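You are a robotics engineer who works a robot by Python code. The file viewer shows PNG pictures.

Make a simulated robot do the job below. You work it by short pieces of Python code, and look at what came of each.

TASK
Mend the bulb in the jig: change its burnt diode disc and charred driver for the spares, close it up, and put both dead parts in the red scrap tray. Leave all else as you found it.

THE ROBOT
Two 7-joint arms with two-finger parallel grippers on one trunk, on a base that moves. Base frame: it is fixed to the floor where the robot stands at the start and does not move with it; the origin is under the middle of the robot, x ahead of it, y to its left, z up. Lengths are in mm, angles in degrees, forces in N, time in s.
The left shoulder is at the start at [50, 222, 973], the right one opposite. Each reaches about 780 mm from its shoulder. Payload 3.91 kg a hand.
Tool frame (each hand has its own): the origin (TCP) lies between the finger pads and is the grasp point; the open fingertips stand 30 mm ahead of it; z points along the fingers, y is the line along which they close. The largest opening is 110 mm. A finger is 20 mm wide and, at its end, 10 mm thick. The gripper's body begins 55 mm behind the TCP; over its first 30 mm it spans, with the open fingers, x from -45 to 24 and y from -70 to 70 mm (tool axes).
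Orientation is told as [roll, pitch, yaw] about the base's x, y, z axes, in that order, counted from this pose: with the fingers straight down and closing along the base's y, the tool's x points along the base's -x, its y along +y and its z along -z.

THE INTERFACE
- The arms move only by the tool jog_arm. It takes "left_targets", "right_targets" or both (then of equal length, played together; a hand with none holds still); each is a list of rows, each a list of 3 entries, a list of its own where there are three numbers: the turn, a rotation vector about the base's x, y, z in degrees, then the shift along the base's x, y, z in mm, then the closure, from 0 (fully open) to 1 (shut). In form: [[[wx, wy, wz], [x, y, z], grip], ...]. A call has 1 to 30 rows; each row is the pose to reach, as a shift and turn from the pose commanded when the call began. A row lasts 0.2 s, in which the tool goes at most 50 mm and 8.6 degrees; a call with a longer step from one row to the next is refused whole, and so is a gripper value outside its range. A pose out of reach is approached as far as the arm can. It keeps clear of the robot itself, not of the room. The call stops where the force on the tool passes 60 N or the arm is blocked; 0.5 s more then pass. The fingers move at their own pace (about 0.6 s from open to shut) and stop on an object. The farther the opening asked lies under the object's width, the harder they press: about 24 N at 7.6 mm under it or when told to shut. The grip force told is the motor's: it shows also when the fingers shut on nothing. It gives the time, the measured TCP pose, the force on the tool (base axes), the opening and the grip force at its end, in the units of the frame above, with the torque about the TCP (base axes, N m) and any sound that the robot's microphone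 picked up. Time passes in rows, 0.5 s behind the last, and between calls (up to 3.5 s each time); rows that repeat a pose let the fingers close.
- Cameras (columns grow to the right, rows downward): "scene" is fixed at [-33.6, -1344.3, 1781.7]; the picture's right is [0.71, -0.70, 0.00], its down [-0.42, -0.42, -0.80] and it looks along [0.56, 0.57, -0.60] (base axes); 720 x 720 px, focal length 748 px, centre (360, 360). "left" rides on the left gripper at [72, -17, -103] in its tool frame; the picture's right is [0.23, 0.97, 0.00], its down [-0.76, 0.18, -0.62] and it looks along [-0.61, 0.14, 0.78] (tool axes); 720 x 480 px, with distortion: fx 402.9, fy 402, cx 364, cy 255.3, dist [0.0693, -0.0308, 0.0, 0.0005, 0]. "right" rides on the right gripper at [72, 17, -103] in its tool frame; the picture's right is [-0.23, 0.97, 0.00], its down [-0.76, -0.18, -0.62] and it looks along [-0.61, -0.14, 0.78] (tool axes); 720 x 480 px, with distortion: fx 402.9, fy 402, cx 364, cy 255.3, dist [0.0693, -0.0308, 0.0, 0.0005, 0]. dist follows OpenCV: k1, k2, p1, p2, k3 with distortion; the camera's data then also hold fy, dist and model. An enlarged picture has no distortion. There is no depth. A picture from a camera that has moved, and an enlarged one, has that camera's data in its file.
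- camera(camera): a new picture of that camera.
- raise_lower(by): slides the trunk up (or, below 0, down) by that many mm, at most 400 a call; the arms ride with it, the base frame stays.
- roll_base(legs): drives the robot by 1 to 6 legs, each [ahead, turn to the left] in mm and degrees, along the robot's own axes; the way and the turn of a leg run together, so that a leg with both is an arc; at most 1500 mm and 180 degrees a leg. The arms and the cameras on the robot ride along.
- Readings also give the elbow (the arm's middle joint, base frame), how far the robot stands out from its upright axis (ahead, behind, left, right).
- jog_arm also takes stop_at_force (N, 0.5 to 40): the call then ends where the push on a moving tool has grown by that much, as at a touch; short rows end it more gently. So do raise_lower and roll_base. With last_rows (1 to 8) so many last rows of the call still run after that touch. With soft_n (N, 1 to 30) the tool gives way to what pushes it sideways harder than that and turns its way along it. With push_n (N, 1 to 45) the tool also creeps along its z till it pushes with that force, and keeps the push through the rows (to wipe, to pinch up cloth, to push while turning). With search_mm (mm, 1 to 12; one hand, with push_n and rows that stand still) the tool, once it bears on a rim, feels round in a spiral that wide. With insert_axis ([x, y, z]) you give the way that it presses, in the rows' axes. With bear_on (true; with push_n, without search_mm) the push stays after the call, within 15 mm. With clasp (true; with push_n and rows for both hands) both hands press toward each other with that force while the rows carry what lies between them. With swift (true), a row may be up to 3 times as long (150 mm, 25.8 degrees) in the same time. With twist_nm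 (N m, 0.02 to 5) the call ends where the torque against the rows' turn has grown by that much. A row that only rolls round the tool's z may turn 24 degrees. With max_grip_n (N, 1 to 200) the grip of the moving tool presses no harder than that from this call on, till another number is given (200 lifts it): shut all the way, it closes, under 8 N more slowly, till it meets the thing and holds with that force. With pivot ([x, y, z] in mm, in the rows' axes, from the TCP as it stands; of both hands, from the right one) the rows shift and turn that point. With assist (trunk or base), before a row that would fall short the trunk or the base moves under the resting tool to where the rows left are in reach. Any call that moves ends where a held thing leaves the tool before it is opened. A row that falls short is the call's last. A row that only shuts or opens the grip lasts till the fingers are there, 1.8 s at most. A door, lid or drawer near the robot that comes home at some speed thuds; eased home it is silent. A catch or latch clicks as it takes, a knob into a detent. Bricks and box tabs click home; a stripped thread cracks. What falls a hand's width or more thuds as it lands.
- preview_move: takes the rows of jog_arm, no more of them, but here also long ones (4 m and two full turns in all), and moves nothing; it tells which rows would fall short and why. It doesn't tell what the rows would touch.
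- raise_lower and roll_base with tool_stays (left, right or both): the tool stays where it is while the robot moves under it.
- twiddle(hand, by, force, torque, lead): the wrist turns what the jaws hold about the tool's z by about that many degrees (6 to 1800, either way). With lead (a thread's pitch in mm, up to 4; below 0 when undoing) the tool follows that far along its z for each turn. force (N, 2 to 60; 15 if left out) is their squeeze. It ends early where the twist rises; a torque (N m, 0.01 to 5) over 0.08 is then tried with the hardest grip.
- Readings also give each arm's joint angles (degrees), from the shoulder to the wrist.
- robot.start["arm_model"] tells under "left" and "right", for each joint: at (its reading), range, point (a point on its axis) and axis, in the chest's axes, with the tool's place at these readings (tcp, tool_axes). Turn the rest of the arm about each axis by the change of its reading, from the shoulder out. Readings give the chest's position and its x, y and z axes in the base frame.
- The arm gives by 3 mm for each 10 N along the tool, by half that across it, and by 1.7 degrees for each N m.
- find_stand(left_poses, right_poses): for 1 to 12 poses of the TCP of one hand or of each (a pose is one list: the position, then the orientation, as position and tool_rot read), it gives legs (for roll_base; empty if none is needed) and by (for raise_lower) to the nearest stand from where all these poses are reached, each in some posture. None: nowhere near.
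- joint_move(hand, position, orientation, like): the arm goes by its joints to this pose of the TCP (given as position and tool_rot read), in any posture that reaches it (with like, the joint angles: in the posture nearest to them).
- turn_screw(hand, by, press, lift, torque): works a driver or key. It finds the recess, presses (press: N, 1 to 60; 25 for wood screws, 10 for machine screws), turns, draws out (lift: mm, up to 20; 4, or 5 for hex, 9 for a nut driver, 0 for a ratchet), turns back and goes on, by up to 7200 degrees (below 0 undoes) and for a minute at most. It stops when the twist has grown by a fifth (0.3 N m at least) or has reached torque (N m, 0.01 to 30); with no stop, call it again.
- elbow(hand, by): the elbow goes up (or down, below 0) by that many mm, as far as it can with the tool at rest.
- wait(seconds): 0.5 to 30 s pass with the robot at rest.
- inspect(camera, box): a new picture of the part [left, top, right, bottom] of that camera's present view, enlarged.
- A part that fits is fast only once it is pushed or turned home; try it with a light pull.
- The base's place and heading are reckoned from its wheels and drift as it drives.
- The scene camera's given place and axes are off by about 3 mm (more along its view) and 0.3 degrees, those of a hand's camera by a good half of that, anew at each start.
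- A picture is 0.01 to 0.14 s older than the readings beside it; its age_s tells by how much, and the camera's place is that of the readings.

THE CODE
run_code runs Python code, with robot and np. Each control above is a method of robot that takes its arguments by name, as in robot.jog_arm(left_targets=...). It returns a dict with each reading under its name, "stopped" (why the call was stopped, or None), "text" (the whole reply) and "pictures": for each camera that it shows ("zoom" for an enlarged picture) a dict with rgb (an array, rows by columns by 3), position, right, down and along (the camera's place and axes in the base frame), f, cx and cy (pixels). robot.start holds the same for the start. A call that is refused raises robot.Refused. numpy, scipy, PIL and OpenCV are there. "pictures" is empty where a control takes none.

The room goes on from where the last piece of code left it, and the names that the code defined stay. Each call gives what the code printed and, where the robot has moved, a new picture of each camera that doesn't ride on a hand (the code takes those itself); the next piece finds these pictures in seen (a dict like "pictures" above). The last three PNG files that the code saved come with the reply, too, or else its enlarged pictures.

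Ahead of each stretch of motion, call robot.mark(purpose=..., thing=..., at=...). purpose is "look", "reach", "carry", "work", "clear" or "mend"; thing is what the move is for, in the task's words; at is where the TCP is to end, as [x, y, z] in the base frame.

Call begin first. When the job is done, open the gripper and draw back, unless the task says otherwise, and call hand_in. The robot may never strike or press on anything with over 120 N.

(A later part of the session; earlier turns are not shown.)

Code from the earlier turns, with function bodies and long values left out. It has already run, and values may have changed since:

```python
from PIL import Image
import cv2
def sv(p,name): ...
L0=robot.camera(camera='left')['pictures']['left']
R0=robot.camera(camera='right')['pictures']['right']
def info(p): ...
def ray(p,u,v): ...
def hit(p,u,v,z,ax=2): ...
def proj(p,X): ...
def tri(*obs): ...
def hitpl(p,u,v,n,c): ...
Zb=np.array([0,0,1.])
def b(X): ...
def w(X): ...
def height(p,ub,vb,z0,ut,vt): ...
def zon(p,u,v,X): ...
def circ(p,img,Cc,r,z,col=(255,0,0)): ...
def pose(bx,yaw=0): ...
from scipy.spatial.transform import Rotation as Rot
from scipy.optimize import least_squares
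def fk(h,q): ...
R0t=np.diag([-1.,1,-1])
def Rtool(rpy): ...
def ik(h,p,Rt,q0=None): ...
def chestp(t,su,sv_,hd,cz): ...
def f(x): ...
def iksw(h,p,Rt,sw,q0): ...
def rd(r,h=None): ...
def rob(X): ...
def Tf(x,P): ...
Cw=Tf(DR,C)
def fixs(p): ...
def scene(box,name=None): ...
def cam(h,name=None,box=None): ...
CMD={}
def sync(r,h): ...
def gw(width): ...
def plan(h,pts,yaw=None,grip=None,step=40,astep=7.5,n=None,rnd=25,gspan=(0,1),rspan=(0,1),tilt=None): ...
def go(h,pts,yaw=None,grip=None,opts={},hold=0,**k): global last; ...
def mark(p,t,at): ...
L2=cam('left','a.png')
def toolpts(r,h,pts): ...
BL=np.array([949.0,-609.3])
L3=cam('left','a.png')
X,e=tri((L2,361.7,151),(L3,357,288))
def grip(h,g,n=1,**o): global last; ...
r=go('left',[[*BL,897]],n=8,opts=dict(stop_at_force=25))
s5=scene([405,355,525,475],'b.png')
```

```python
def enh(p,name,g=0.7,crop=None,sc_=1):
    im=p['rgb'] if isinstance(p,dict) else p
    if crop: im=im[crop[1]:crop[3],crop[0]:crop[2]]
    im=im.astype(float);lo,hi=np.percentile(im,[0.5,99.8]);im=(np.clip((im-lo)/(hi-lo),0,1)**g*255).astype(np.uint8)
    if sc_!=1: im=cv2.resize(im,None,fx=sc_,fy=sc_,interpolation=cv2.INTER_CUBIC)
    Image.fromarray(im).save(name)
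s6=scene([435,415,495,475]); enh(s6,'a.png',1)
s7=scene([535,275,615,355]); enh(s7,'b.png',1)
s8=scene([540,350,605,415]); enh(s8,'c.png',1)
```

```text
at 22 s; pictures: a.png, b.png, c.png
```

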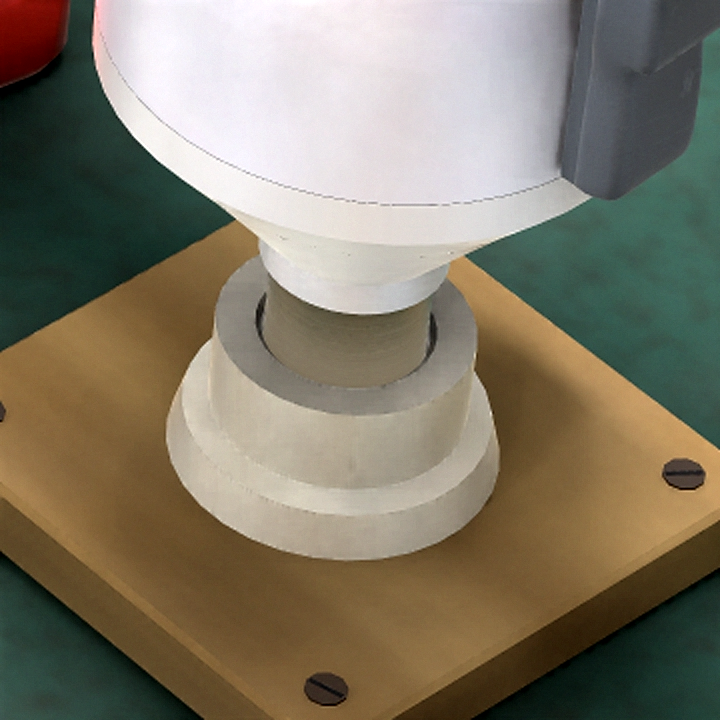

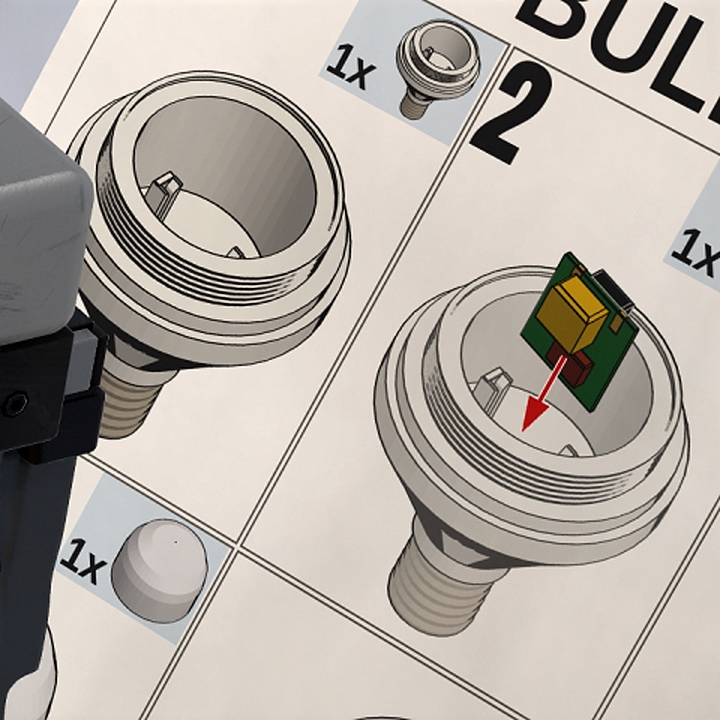

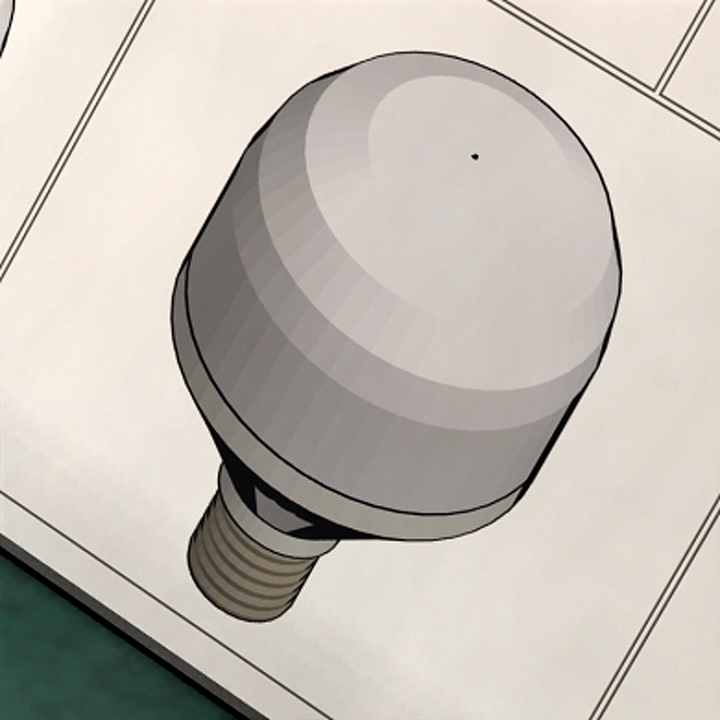

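```python
chest=np.array(r['chest position']);CA=np.array(r['chest axes']).T
def tochest(pb): return CA.T@(w(pb)-chest)
def Rside(a,tilt=0):
    z=w([np.cos(np.radians(a))*np.cos(np.radians(tilt)),np.sin(np.radians(a))*np.cos(np.radians(tilt)),-np.sin(np.radians(tilt))])
    x=Zb-z*z[2];x/=np.linalg.norm(x);return np.stack([x,np.cross(z,x),z],1)
print(b(chest))
for dz in (0,60):
  for a in (-35,-45,-55):
    Rt=Rside(a);p=np.r_[BL,836]-b(Rt[:,2])*15
    for sw in (-70,-50,-30,0):
        q,e,pts=iksw('left',tochest(p)-[0,0,dz],CA.T@Rt,sw,[40,0,-50,80,0,50,0])
        P=[b(CA@pts[i]+chest+[0,0,dz]) for i in(3,5)]
        seg=P[0]+np.linspace(0,1,30)[:,None]*(P[1]-P[0])
        print(dz,a,sw,q.round(0),round(e,1),P[0].round(0),P[1].round(0),np.linalg.norm(seg[:,:2]-[965,-400],axis=1).min().round(0))
img=s5['rgb'].copy()
Cw2=Cw.copy()
for rr,z in [(45,847.3+15),(45,839.3+15),(15.5,797+15),(21.5,796)]: circ(s5,img,Cw2,rr,z)
Image.fromarray(img).save('a.png')
```

```text
[ 603.41 -342.29 1091.7 ]
0 -35 -70 [  16.    2.  -72.   97.  -69.  -64. -101.] 0.0 [ 819. -207.  807.] [ 781. -492.  836.] 170.0
0 -35 -50 [ 30.   5. -86.  97. -59. -78. -94.] 0.0 [ 883. -222.  835.] [ 781. -492.  836.] 140.0
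0 -35 -30 [  45.    4. -101.   97.  -46.  -90.  -84.] 0.0 [ 933. -250.  878.] [ 781. -492.  836.] 107.0
0 -35 0 [  66.   -4. -121.   97.  -25. -103.  -66.] 0.0 [ 967. -309.  960.] [ 781. -492.  836.] 64.0
0 -45 -70 [  14.    7.  -67.  102.  -66.  -50. -103.] 0.0 [ 821. -178.  804.] [ 804. -464.  836.] 157.0
0 -45 -50 [ 28.  11. -83. 102. -58. -64. -95.] 0.0 [ 889. -189.  833.] [ 804. -464.  836.] 135.0
0 -45 -30 [ 44.  11. -99. 102. -49. -77. -85.] 0.0 [ 943. -215.  877.] [ 804. -464.  836.] 109.0
0 -45 0 [  66.    3. -121.  102.  -32.  -92.  -67.] 0.0 [ 985. -276.  959.] [ 804. -464.  836.] 71.0
0 -55 -70 [  11.   11.  -61.  105.  -60.  -35. -108.] 0.0 [ 820. -155.  804.] [ 831. -441.  836.] 135.0
0 -55 -50 [ 26.  17. -77. 105. -57. -49. -96.] 0.0 [ 890. -159.  832.] [ 831. -441.  836.] 122.0
0 -55 -30 [ 42.  18. -95. 105. -52. -62. -84.] 0.0 [ 949. -181.  876.] [ 831. -441.  836.] 105.0
0 -55 0 [  65.   11. -119.  105.  -40.  -79.  -67.] 0.0 [ 999. -241.  959.] [ 831. -441.  836.] 76.0
60 -35 -70 [ 15.   2. -73.  85. -77. -62. -88.] 0.0 [ 811. -206.  865.] [ 781. -492.  836.] 173.0
60 -35 -50 [ 28.   4. -89.  85. -64. -75. -83.] 0.0 [ 869. -222.  888.] [ 781. -492.  836.] 147.0
60 -35 -30 [  41.    2. -104.   85.  -51.  -87.  -75.] 0.0 [ 913. -250.  923.] [ 781. -492.  836.] 117.0
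60 -35 0 [  59.   -6. -126.   85.  -28. -100.  -60.] 0.0 [ 945. -311.  990.] [ 781. -492.  836.] 75.0
60 -45 -70 [ 12.   7. -69.  90. -77. -48. -88.] 0.0 [ 814. -177.  862.] [ 804. -464.  836.] 159.0
60 -45 -50 [ 26.  10. -85.  90. -67. -62. -83.] 0.0 [ 876. -189.  886.] [ 804. -464.  836.] 140.0
60 -45 -30 [  40.    9. -102.   90.  -56.  -74.  -75.] 0.0 [ 925. -217.  922.] [ 804. -464.  836.] 116.0
60 -45 0 [  59.    1. -125.   90.  -37.  -90.  -60.] 0.0 [ 964. -280.  989.] [ 804. -464.  836.] 79.0
60 -55 -70 [ 10.  10. -63.  94. -79. -32. -88.] 0.0 [ 812. -154.  862.] [ 831. -441.  836.] 136.0
60 -55 -50 [ 24.  15. -80.  94. -70. -46. -81.] 0.0 [ 877. -161.  885.] [ 831. -441.  836.] 125.0
60 -55 -30 [ 38.  15. -98.  94. -61. -60. -74.] 0.0 [ 931. -184.  921.] [ 831. -441.  836.] 110.0
60 -55 0 [  59.    8. -123.   94.  -46.  -78.  -60.] 0.0 [ 979. -246.  989.] [ 831. -441.  836.] 82.0
at 22 s; pictures: a.png
```

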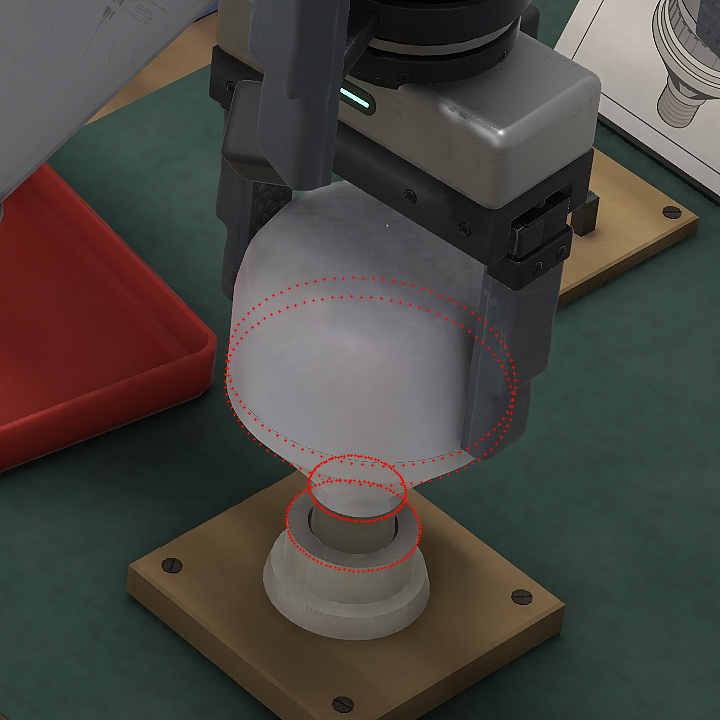

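```python
mark('mend','bulb back into the jig',[*BL,882])
r=go('left',[[*BL,881.7]],n=6,opts=dict(stop_at_force=8))
mark('clear','globe of the bulb',[*BL,952])
r=grip('left',0)
r=robot.raise_lower(by=70);rd(r);sync(r,'left');sync(r,'right')
chest=np.array(r['chest position']);CA=np.array(r['chest axes']).T
AZ=-40;Rt=Rside(AZ);dA=b(Rt[:,2]);pre=np.r_[BL,880]-dA*110
q1,e,pts=iksw('left',tochest(pre),CA.T@Rt,-65,[40,0,-50,80,0,50,0]);print(q1,e)
q0=np.array(r['left_joint angles'])
for t in np.linspace(0,1,11):
    P,R_,pts=fk('left',q0+(q1-q0)*t);print(round(t,1),b(CA@P+chest).round(0),b(CA@R_[:,2]),b(CA@pts[3]+chest).round(0),b(CA@pts[5]+chest).round(0))
s9=scene([405,355,525,475],'b.png')
```

```text
t=23.8 stopped=None
 left b=[ 949.7 -609.6  881.7] rot=[0.1, -0.1, -3.2] F=[0.1, -0.6, -1.5] M=[-0.05, 0.02, 0.04] w=88.0 g=23.8 q=[94, -5, -99, 74, -83, 82, -72] el=[ 992. -328. 1110.]
  >left joints allow a turn about the tool's z of: [100.0, -250.0]
  cmd [ 949.  -609.3  881.7]
t=24.3 stopped=None
 left b=[ 949.8 -609.5  881.6] rot=[0.1, -0.1, -3.2] F=[0.0, -0.3, 0.6] M=[0.05, -0.02, 0.03] w=109.9 g=0.0 q=[94, -5, -99, 74, -83, 82, -72] el=[ 990. -327. 1111.]
  >left joints allow a turn about the tool's z of: [100.0, -250.0]
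t=25.7 stopped=None
 left b=[ 949.3 -609.1  950.5] rot=[0.1, -0.1, -3.2] F=[-0.2, -0.6, 0.3] M=[-0.02, -0.04, 0.0] w=109.9 g=0.0 q=[95, -5, -100, 74, -82, 81, -72] el=[ 990. -328. 1184.]
 right b=[ 811.1 -771.3 1229.4] rot=[0.0, 0.0, -113.4] F=[0.8, -0.8, 1.0] M=[-0.02, 0.04, 0.03] w=110.2 g=0.0 q=[155, 54, -126, 97, -53, 106, -63] el=[ 540. -812. 1330.]
[ 16.25  13.38 -89.25 107.07 -72.58 -75.57 -93.88] 3.381160636699496e-13
0.0 [ 948. -610.  952.] [ 0.  0. -1.] [ 990. -328. 1184.] [ 948. -611. 1142.]
0.1 [ 899. -639.  915.] [-0.22 -0.21 -0.95] [ 996. -320. 1144.] [ 940. -600. 1096.]
0.2 [ 850. -664.  897.] [-0.4  -0.41 -0.82] [ 996. -310. 1104.] [ 926. -586. 1053.]
0.3 [ 810. -683.  897.] [-0.51 -0.6  -0.62] [ 990. -297. 1065.] [ 908. -569. 1014.]
0.4 [ 785. -695.  908.] [-0.53 -0.76 -0.38] [ 980. -282. 1027.] [ 886. -551.  980.]
0.5 [ 777. -699.  923.] [-0.45 -0.88 -0.14] [ 966. -265.  993.] [ 862. -531.  950.]
0.6 [ 785. -693.  935.] [-0.26 -0.96  0.05] [ 947. -246.  961.] [ 835. -510.  926.]
0.7 [ 805. -674.  938.] [-0.01 -0.99  0.17] [ 924. -225.  934.] [ 807. -487.  906.]
0.8 [ 830. -643.  929.] [ 0.27 -0.94  0.19] [ 898. -202.  911.] [ 777. -464.  892.]
0.9 [ 852. -597.  908.] [ 0.55 -0.83  0.13] [ 869. -178.  893.] [ 748. -440.  884.]
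1.0 [ 865. -539.  880.] [ 0.77 -0.64 -0.  ] [ 838. -154.  880.] [ 719. -416.  880.]
at 26 s; pictures: scene, b.png
```

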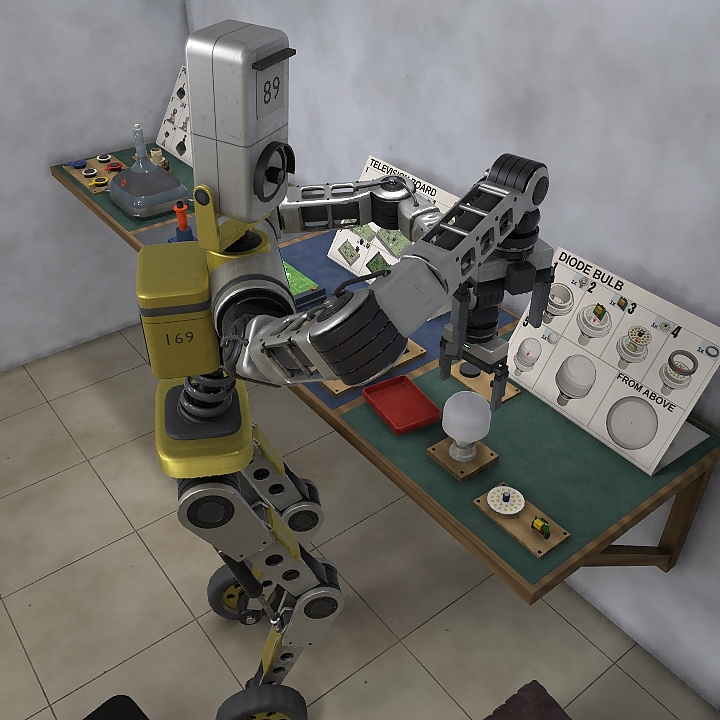

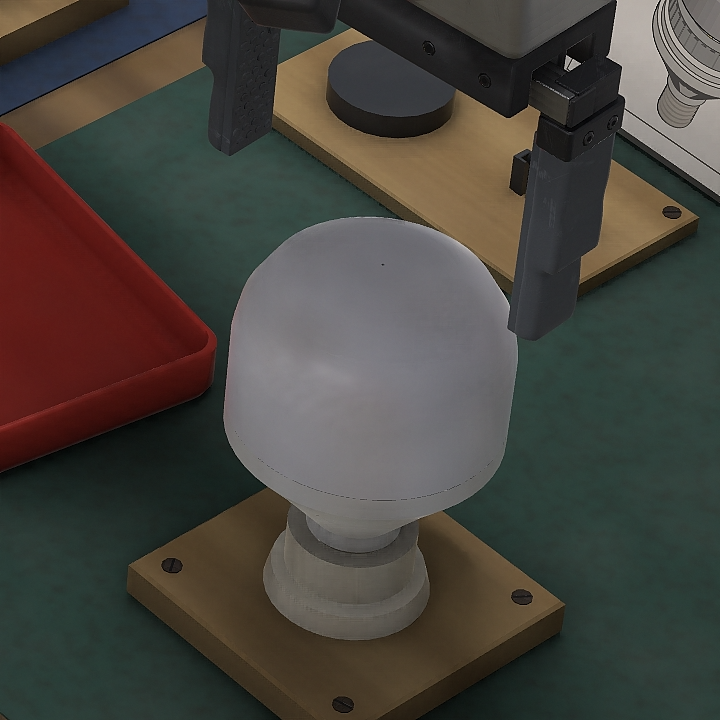

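```python
pre=np.r_[BL,875]-dA*90
q1,e,pts=iksw('left',tochest(pre),CA.T@Rt,-65,[40,0,-50,80,0,50,0]);print(q1,e)
mid=[880,-530,990]
qm,e,_=ik('left',tochest(mid),CA.T@Rtool([0,0,-3.2]),q0);print(qm)
hand=np.array([[x,y,z] for x in(-10,10) for y in(-68,68) for z in(30,0,-30)]+[[x,y,z] for x in(-45,24) for y in(-80,-40,0,40,80) for z in(-55,-110)])
for t in np.linspace(0,1,11):
    P,R_,pts=fk('left',qm+(q1-qm)*t);H=b((P+hand@R_.T)@CA.T+chest)
    d=np.hypot(np.maximum(0,np.linalg.norm(H[:,:2]-BL,axis=1)-45),np.maximum(0,H[:,2]-905))
    print(round(t,1),b(CA@P+chest).round(0),d.min().round(0),H[:,2].min().round(0),b(CA@pts[3]+chest).round(0))
rpyL=Rot.from_matrix(Rt@R0t.T).as_euler('xyz',degrees=True);print(rpyL)
```

```text
[ 15.8   12.18 -85.56 104.03 -72.3  -71.59 -93.16] 8.094806318621145e-13
[101.4    6.18 -97.24 104.02 -80.36  81.54 -53.33]
0.0 [ 880. -530.  990.] 56.0 960.0 [1013. -277. 1219.]
0.1 [ 829. -563.  965.] 82.0 923.0 [1019. -276. 1175.]
0.2 [ 784. -594.  960.] 95.0 909.0 [1018. -272. 1131.]
0.3 [ 754. -622.  969.] 104.0 915.0 [1012. -266. 1088.]
0.4 [ 742. -645.  984.] 101.0 923.0 [1001. -257. 1046.]
0.5 [ 749. -662.  997.] 88.0 922.0 [ 984. -246. 1007.]
0.6 [ 772. -669. 1000.] 68.0 913.0 [ 962. -232.  972.]
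0.7 [ 805. -663.  989.] 39.0 901.0 [ 935. -216.  941.]
0.8 [ 840. -642.  963.] 11.0 884.0 [ 905. -198.  915.]
0.9 [ 867. -605.  923.] 9.0 860.0 [ 871. -179.  894.]
1.0 [ 880. -551.  875.] 46.0 830.0 [ 835. -159.  879.]
[-131.74   90.      0.  ]
at 26 s; pictures: none, as the robot has not moved
```

```python
pre=np.r_[BL,950]-dA*105
q1,e,pts=iksw('left',tochest(pre),CA.T@Rt,-65,[40,0,-50,80,-60,-50,-90]);print(q1,e)
mid=[885,-535,1000]
qm,e,_=ik('left',tochest(mid),CA.T@Rtool([0,0,-3.2]),q0)
dm=[]
for t in np.linspace(0,1,21):
    P,R_,pts=fk('left',qm+(q1-qm)*t);H=b((P+hand@R_.T)@CA.T+chest)
    dm.append(np.hypot(np.maximum(0,np.linalg.norm(H[:,:2]-BL,axis=1)-45),np.maximum(0,H[:,2]-905)).min())
print(np.round(dm))
assert min(dm)>30 and e<1
mark('reach','body of the bulb',np.r_[BL,836]-dA*15)
r=go('left',[mid])
r=robot.joint_move(hand='left',position=w(pre).tolist(),orientation=rpyL.tolist(),like=q1.tolist());rd(r,'left');sync(r,'left')
L6=cam('left','a.png')
```

```text
[  18.24   11.56  -85.9   118.52  -66.17  -77.7  -107.72] 4.4057860437809394e-13
[ 65.  68.  93. 108. 110. 119. 130. 132. 135. 138. 137. 133. 126. 115.
 105.  98.  86.  77.  81.  67.  66.]
t=27.1 stopped=None
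 left b=[ 886.  -534.5 1002.7] rot=[0.0, -0.3, -3.2] F=[0.0, -0.2, -0.6] M=[-0.02, 0.02, -0.02] w=109.9 g=0.0 q=[102, 6, -96, 102, -79, 83, -55] el=[1010. -278. 1225.]
  >left joints allow a turn about the tool's z of: [110.0, -270.0]
  cmd [ 885. -535. 1000.]
t=32.1 stopped=None
 left b=[ 869.5 -542.3  949.9] rot=[-67.2, 89.8, 64.5] F=[0.4, -0.1, 0.7] M=[0.0, 0.02, -0.05] w=109.9 g=0.1 q=[59, 2, -118, 118, -38, -112, -82] el=[ 968. -275. 1001.]
at 32 s; pictures: scene, a.png
```

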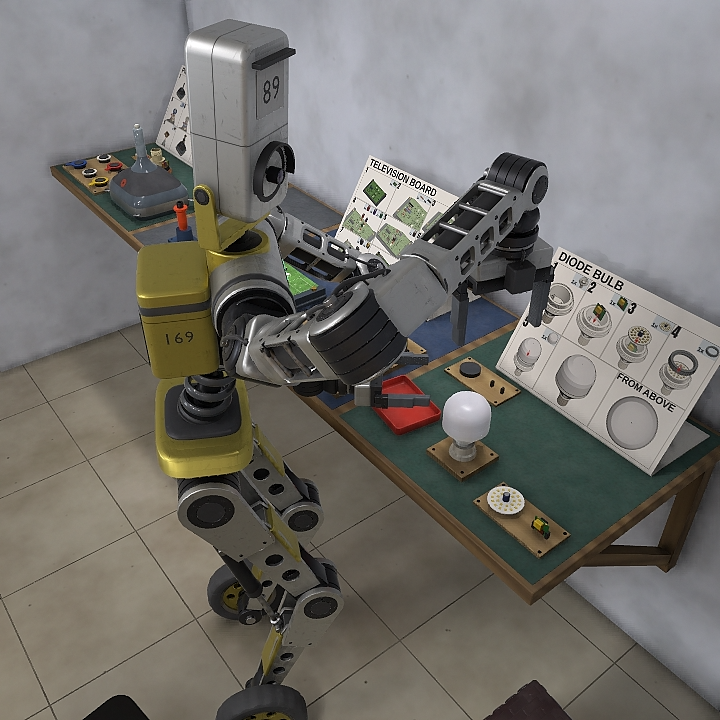

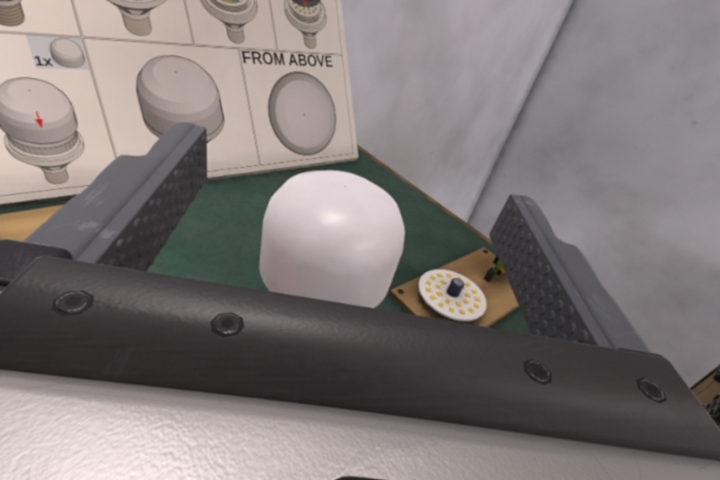

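```python
CMD['left']['p']=w(pre);CMD['left']['R']=Rot.from_euler('xyz',rpyL,degrees=True)
r=go('left',[np.r_[BL,836]-dA*95,np.r_[BL,836]-dA*65],step=35,rnd=50)
ez=r['left_elbow'][2]
r=robot.elbow(hand='left',by=float(882-ez));rd(r,'left')
L7=cam('left','a.png'); s10=scene([395,365,515,485],'b.png')
```

```text
t=33.8 stopped=None
 left b=[ 900.1 -568.3  836.2] rot=[175.9, 89.8, -52.5] F=[-0.1, 0.6, -0.6] M=[0.01, -0.02, 0.02] w=109.9 g=0.0 q=[42, 6, -113, 93, -52, -91, -73] el=[ 920. -234.  935.]
  >left joints allow a turn about the tool's z of: [130.0, -250.0]
  cmd [ 899.21 -567.52  836.  ]
t=35.0 stopped=None
 left b=[ 900.5 -568.6  836.3] rot=[-88.6, 89.9, 43.1] F=[0.6, -0.1, 0.1] M=[0.01, -0.02, -0.01] w=109.9 g=0.0 q=[23, 10, -91, 93, -69, -73, -83] el=[ 858. -183.  890.]
at 35 s; pictures: scene, a.png, b.png
```

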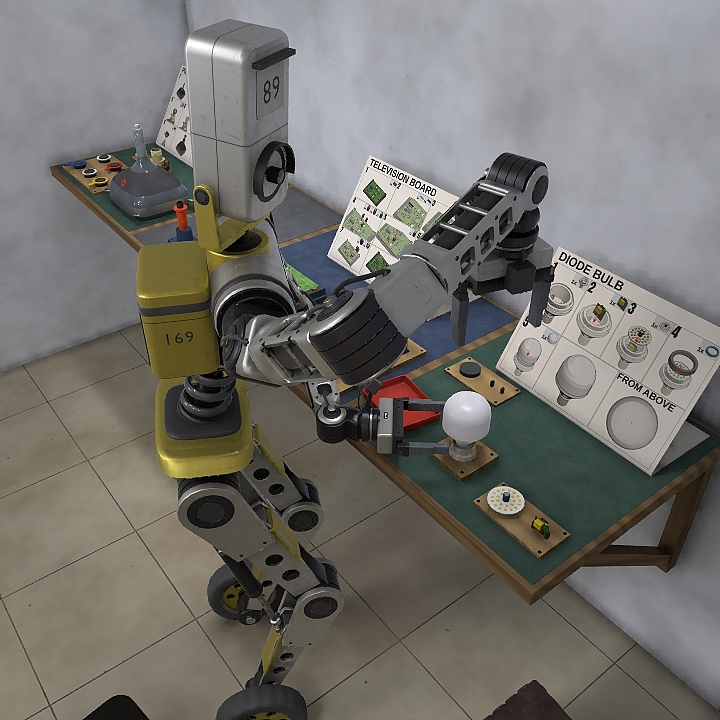

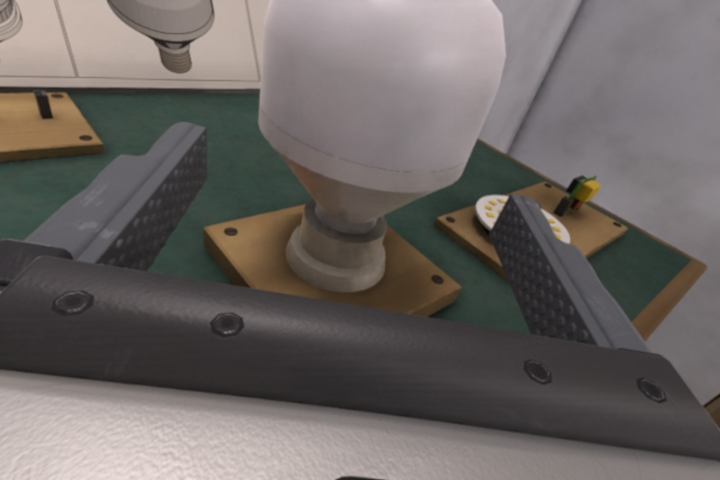

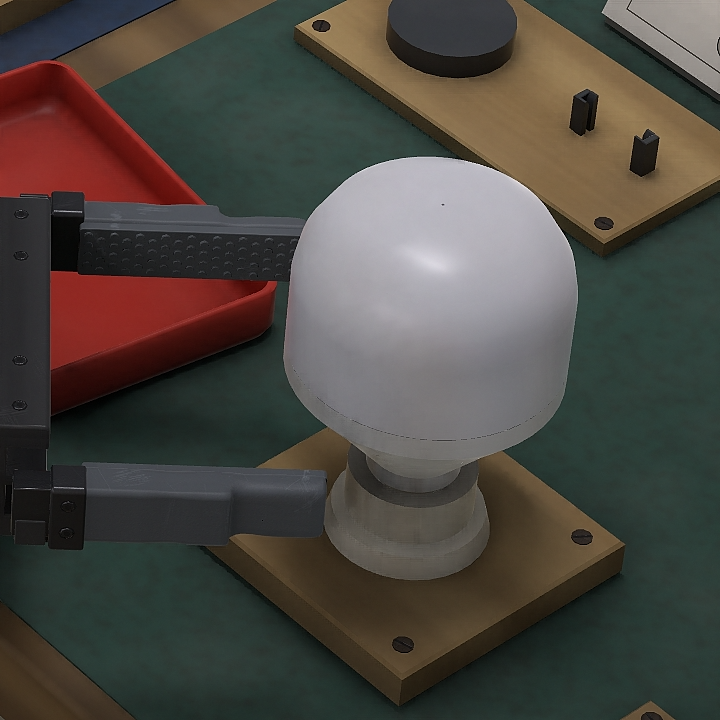

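```python
lz4=cam('left',box=[170,60,560,320])
img=lz4['rgb'].copy()
circ(lz4,img,w([*BL,0]),45,847.5);circ(lz4,img,w([*BL,0]),45,839,(0,255,0))
for q in proj(lz4,toolpts(r,'left',[[x,y,z] for x in(-10,10) for y in (-56.5,56.5) for z in(30,10,-10)])): cv2.circle(img,(int(q[0]),int(q[1])),2,(255,0,0),-1)
Image.fromarray(img).save('a.png'); enh(lz4,'b.png',1)
print(b(hit(L7,231.5,231.5,771)),b(hit(L7,438,280,771)))
print(b(tri((L7,231.5,231.5),(L3,463.5,60))[0]), tri((L7,438,280),(L3,300,2)))
X,e=tri((L7,450.5,220),(L3,146,45.5));print(b(X),e)
```

```text
[ 993.63 -573.7   771.  ] [ 912.45 -655.11  771.  ]
[ 922.1  -563.42  810.71] (array([ 808.49, -776.59,  773.16]), [0.4455116603678087, 0.44551166036779966])
[ 953.96 -718.32  767.45] [0.18951780908287036, 0.1895178090825973]
at 35 s; pictures: a.png, b.png
```

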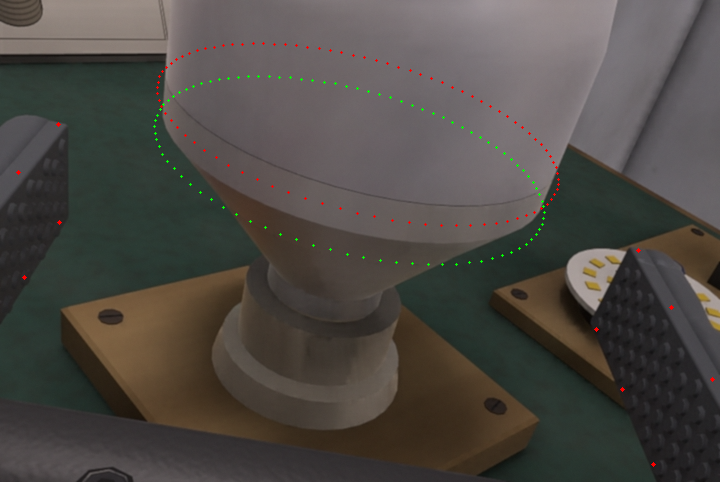

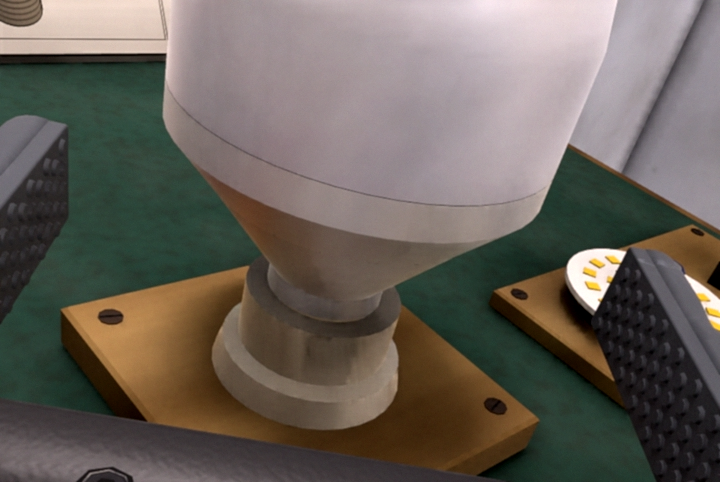

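```python
def Rc(p): return np.stack([p['right'],p['down'],p['along']],1)
HE={}
for h,p in(('left',L0),('right',R0)):
    Rt_=Rtool(robot.start[h+'_tool_rot']);HE[h]=(Rt_.T@(p['position']-np.array(robot.start[h+'_position'])),Rt_.T@Rc(p));print(HE[h][0],HE[h][1].T.round(4).tolist())
Rt_=Rtool(r['left_tool_rot']);print(Rt_.T@(lz4['position']-np.array(r['left_position'])),(Rt_.T@Rc(lz4)).T.round(4).tolist())
print(robot.camera(camera='left').keys())
def fitcirc(obs,x0,rad=None,z=None):
    def un(x):
        x=list(x);zz_=z if z is not None else x[2]; rr=rad if rad is not None else x[-1]; return x[0],x[1],zz_,rr
    def f(x):
        u,v,zz_,rr=un(x)
        return np.array([np.linalg.norm(b(hit(p,*q,zz_))[:2]-[u,v])-rr for p,qs in obs for q in qs])
    s=least_squares(f,x0);return np.array(un(s.x)),np.abs(s.fun).max()
seam=[(168,92),(200,125),(250,157),(300,177),(350,192),(400,201),(450,205),(500,203),(545,190)]
g=cv2.cvtColor(lz4['rgb'],cv2.COLOR_RGB2GRAY).astype(float);g=cv2.GaussianBlur(g,(0,0),1)-cv2.GaussianBlur(g,(0,0),4)
seam2=[]
for u in range(176,545,12):
    v0=int(np.interp(u,*zip(*seam)));seam2.append((u,v0-7+int(np.argmin(g[v0-7:v0+8,u]))))
print(fitcirc([(lz4,seam2)],[949,-609,848],rad=45))
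for q in [(163,115),(539,214),(166,50),(585,100)]:
    o,d=ray(lz4,*q);o=b(o);d=b(d);d2=d[:2]/np.linalg.norm(d[:2]);print(np.cross(np.r_[d2,0],np.r_[BL-o[:2],0])[2])
print(b(tri((L7,438,280),(L3,300,2))[0]))
for z in(771,773,775):print(b(hit(lz4,110.5,317,z)),b(hit(lz4,495.5,406,z)))
```

```text
[  73.38  -18.4  -103.17] [[0.2264, 0.974, 0.0013], [-0.7601, 0.1776, -0.625], [-0.6091, 0.1405, 0.7806]]
[  73.23   16.27 -104.7 ] [[-0.2257, 0.9742, -0.0008], [-0.7612, -0.1769, -0.6239], [-0.6079, -0.1402, 0.7815]]
[  72.17  -16.   -101.85] [[0.2293, 0.9734, -0.0005], [-0.7605, 0.1788, -0.6243], [-0.6076, 0.1436, 0.7813]]
dict_keys(['stopped', 'text', 'taken', 'pictures'])
(array([ 952.89, -612.95,  848.87,   45.  ]), np.float64(0.20375837797549678))
-43.36230385478428
43.58038800242164
-43.699966719268325
43.145991982099716
[ 911.64 -652.43  773.16]
[ 993.62 -573.19  771.  ] [ 912.93 -655.2   771.  ]
[ 991.28 -572.    773.  ] [ 911.76 -652.81  773.  ]
[ 988.94 -570.8   775.  ] [ 910.6  -650.42  775.  ]
at 35 s; pictures: none, as the robot has not moved
```

```python
HOLD=np.r_[950.5,-610.5,837.0]-dA*16
r=go('left',[HOLD],step=25)
lz5=cam('left',box=[140,30,620,350]);enh(lz5,'c.png',1)
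r=grip('left',1,max_grip_n=24)
L8=cam('left','a.png'); s11=scene([405,365,525,485],'b.png')
```

```text
t=36.3 stopped=None
 left b=[ 938.6 -601.7  836.6] rot=[155.7, 89.8, -72.6] F=[0.3, 0.0, 0.3] M=[0.01, -0.04, -0.01] w=109.9 g=0.1 q=[27, 6, -87, 86, -66, -68, -81] el=[ 873. -206.  899.]
  >left joints allow a turn about the tool's z of: [130.0, -220.0]
  cmd [ 938.24 -600.22  837.  ]
t=37.2 stopped=None
 left b=[ 938.8 -601.8  836.4] rot=[-123.4, 90.0, 8.4] F=[0.3, 0.0, -1.0] M=[0.01, -0.01, 0.03] w=87.5 g=23.4 q=[27, 6, -87, 86, -66, -68, -81] el=[ 873. -206.  899.]
  >left joints allow a turn about the tool's z of: [130.0, -220.0]
at 37 s; pictures: scene, c.png, a.png, b.png
```

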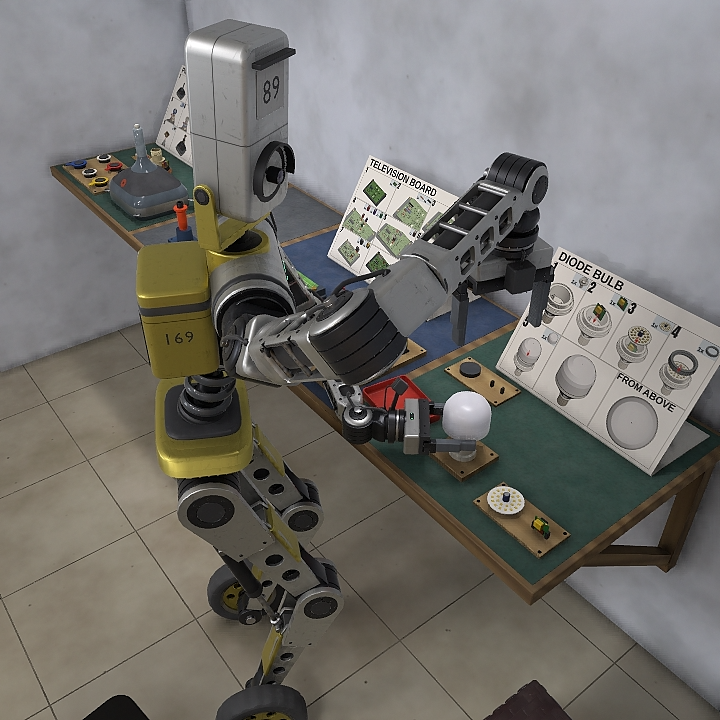

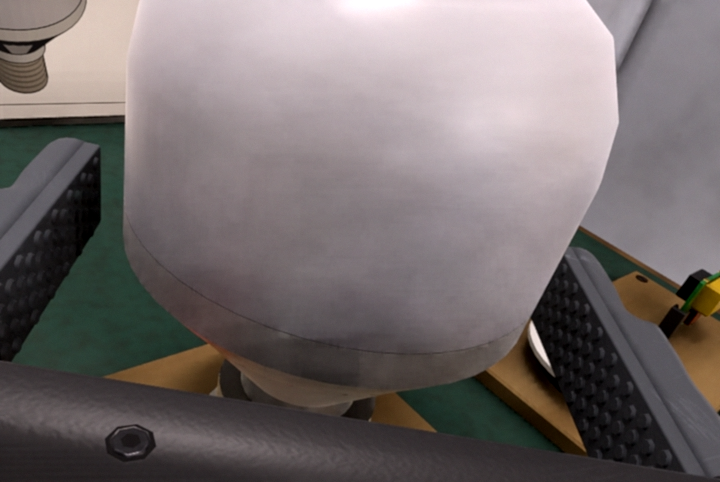

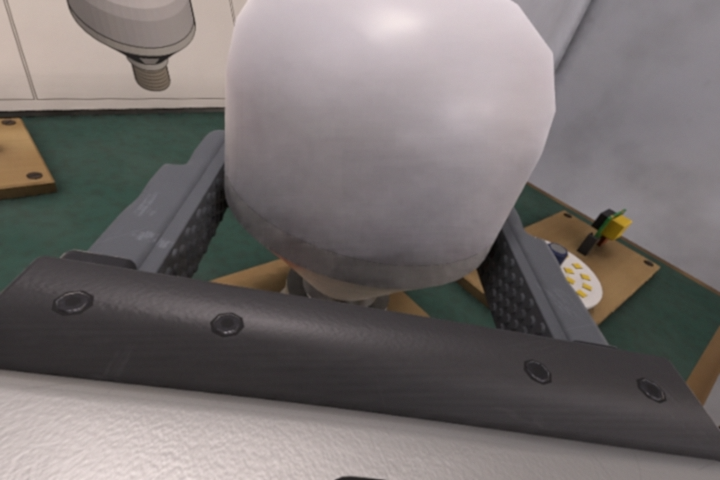

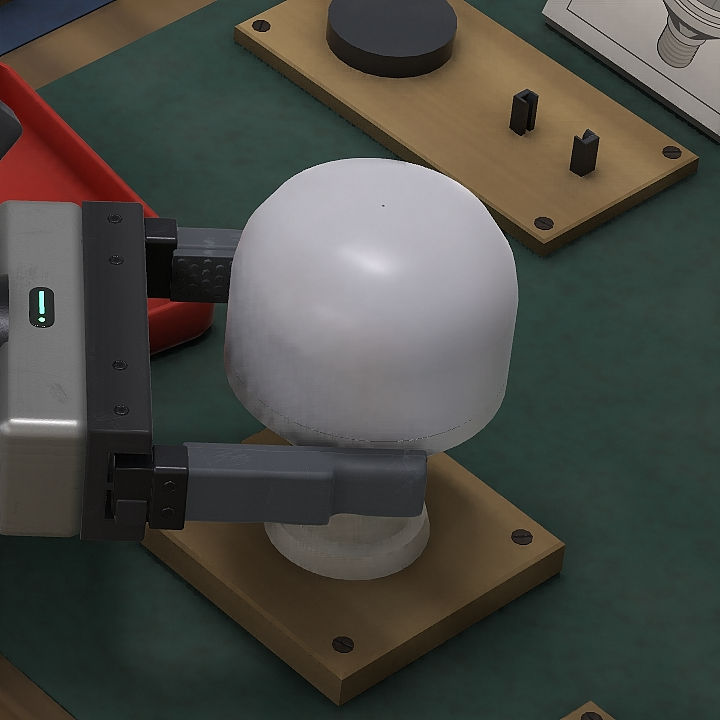

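```python
CMD['right']['R']=Rot.from_euler('z',-113.4,degrees=True)
BR=np.array([950.0,-610.0])
rows,_=plan('right',[[*BR,1060],[*BR,965]],yaw=-100,rnd=90)
print(robot.preview_move(right_targets=rows)['text'])
mark('reach','globe of the bulb',[*BR,883])
r=go('right',[[*BR,1060],[*BR,965]],yaw=-100,rnd=90);rd(r,'left')
```

```text
every row is in reach
t=40.3 stopped=None
 right b=[ 949.7 -608.9  964.8] rot=[-0.1, 0.2, -108.6] F=[0.5, 0.7, 0.5] M=[-0.02, 0.0, 0.03] w=110.2 g=0.1 q=[118, 23, -127, 102, -67, 62, -40] el=[ 740. -763. 1282.]
  >right joints allow a turn about the tool's z of: [220.0, -130.0]
  cmd [ 950. -610.  965.]
t=40.3 stopped=None
 left b=[ 938.8 -601.8  836.4] rot=[-107.5, 90.0, 24.2] F=[-0.1, 0.3, 0.9] M=[0.01, -0.05, -0.04] w=87.5 g=23.7 q=[27, 6, -87, 86, -66, -68, -81] el=[ 869. -205.  895.]
  >right joints allow a turn about the tool's z of: [220.0, -130.0]
at 40 s; pictures: scene
```

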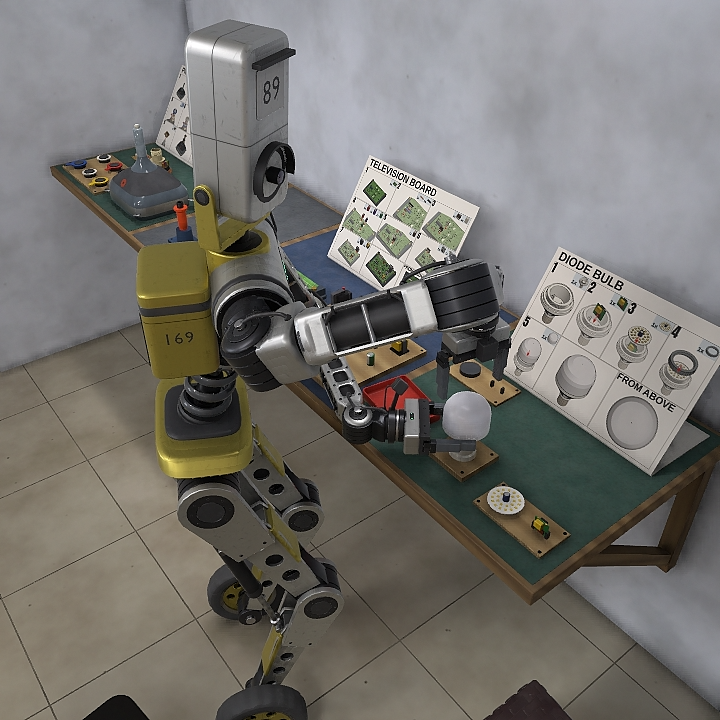

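```python
R3=cam('right','a.png');rz3=cam('right','b.png',box=[210,0,570,240]); s12=scene([405,340,535,470],'c.png')
print(b(R3['position']))
```

```text
[ 978.2  -542.13 1068.4 ]
at 40 s; pictures: a.png, b.png, c.png
```

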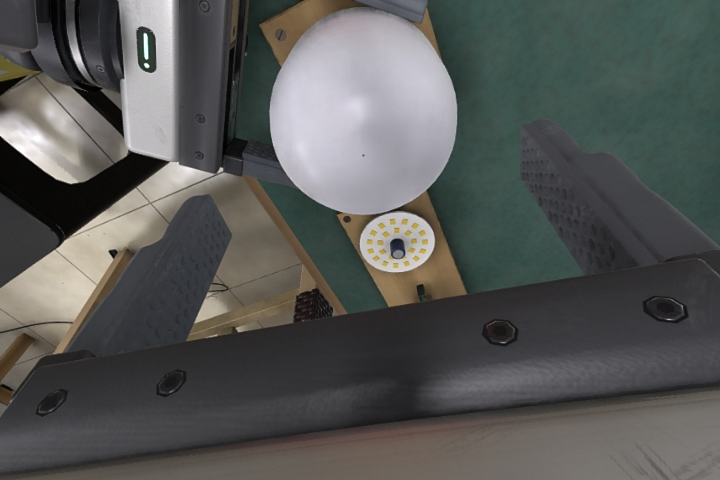

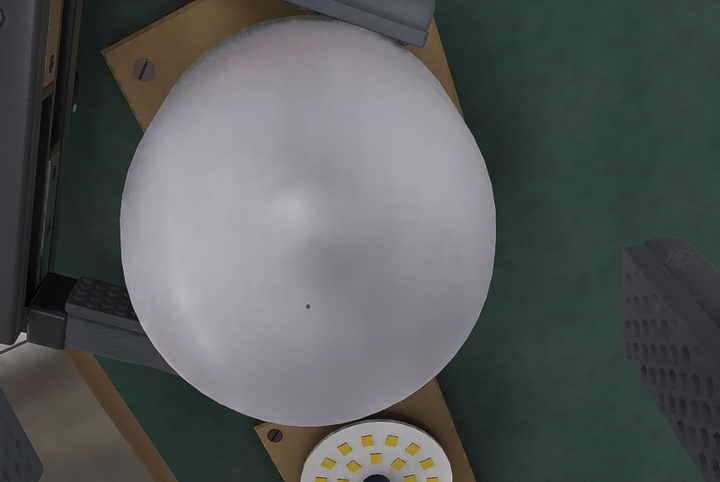

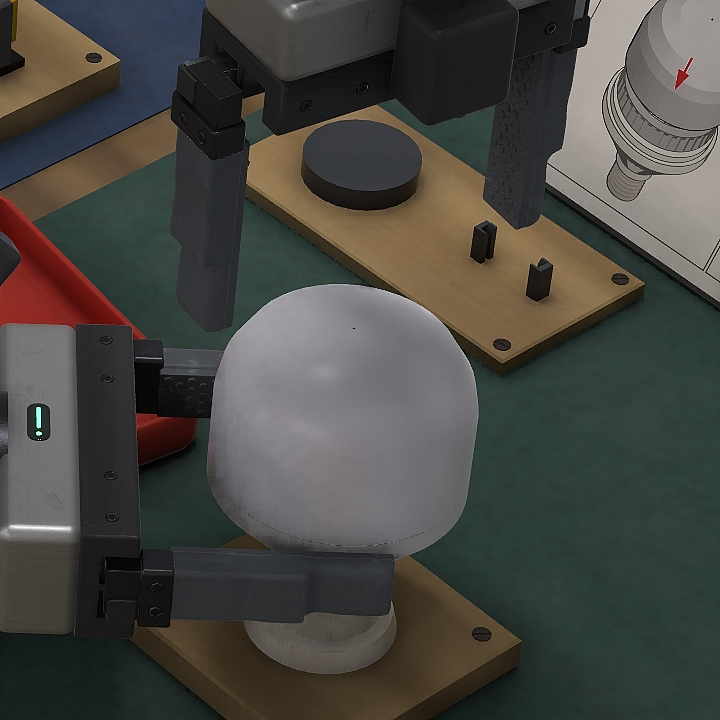

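```python
fa=cam('right',box=[165,180,285,260]);enh(fa,'a.png',0.8)
fb=cam('right',box=[470,110,590,190]);enh(fb,'b.png',0.8)
Rn=np.array([[-0.2275,0.9738,0],[-0.7608,-0.1778,-0.6241],[-0.6078,-0.142,0.7813]]).T
U_,_,V_=np.linalg.svd(Rn);Rn=U_@V_
MOUNT={'right':[np.array([72.,17,-103]),Rn]}
def intool(p,h='right'):
    p=dict(p);t,R_=MOUNT[h];p['position']=t;p['right'],p['down'],p['along']=R_.T;return p
print(proj(intool(fa),[[10,-55,30],[-10,-55,30]]),proj(intool(fb),[[10,55,30],[-10,55,30]]))
print(b(hit(rz3,308,306.5,905.5)), b(tri((rz3,308,306.5),(s12,353.5,328))[0]))
print(b(hit(rz3,143.5,69.5,772)),b(hit(rz3,275,435.5,766)))
```

```text
[[292.35  84.34]
 [426.45 337.57]] [[287.76 107.65]
 [287.58 420.3 ]]
[ 948.34 -610.02  905.5 ] [ 948.93 -610.23  906.15]
[ 907.38 -569.17  772.  ] [ 885.29 -718.12  766.  ]
at 40 s; pictures: a.png, b.png
```

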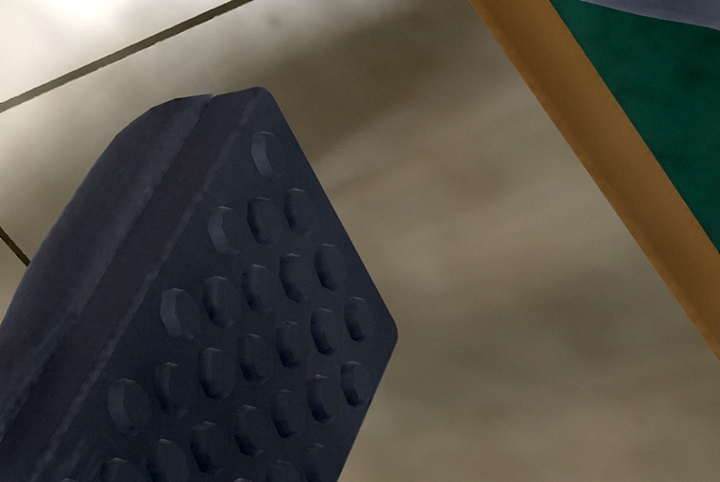

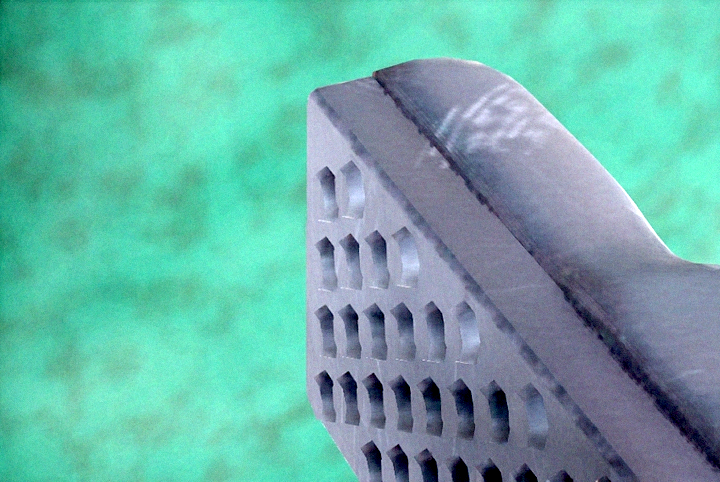

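```python
BR=np.array([948.8,-610.2])
r=go('right',[[*BR,884]],step=30)
rz4=cam('right','c.png',box=[180,30,600,310])
r=grip('right',1,max_grip_n=24);rd(r,'left')
R4=cam('right','a.png'); s13=scene([405,355,525,475],'b.png')
```

```text
t=41.8 stopped=None
 right b=[ 948.5 -609.7  884. ] rot=[0.0, 0.1, -108.5] F=[0.0, 0.0, 0.4] M=[-0.02, 0.03, 0.03] w=110.2 g=0.0 q=[105, 22, -127, 100, -80, 58, -35] el=[ 759. -771. 1223.]
  >right joints allow a turn about the tool's z of: [210.0, -130.0]
  cmd [ 948.8 -610.2  884. ]
t=42.7 stopped=None
 right b=[ 948.6 -610.6  885.1] rot=[0.2, 0.0, -108.6] F=[1.9, -2.0, 0.6] M=[-0.02, -0.01, 0.02] w=88.7 g=23.6 q=[106, 22, -127, 100, -80, 57, -35] el=[ 761. -769. 1224.]
  >right joints allow a turn about the tool's z of: [210.0, -130.0]
t=42.7 stopped=None
 left b=[ 938.1 -601.6  836.4] rot=[-148.1, 89.7, -16.4] F=[-0.7, 1.1, 0.5] M=[-0.06, -0.09, 0.01] w=87.5 g=23.9 q=[27, 6, -87, 86, -66, -68, -81] el=[ 870. -209.  898.]
  >right joints allow a turn about the tool's z of: [210.0, -130.0]
at 43 s; pictures: scene, c.png, a.png, b.png
```

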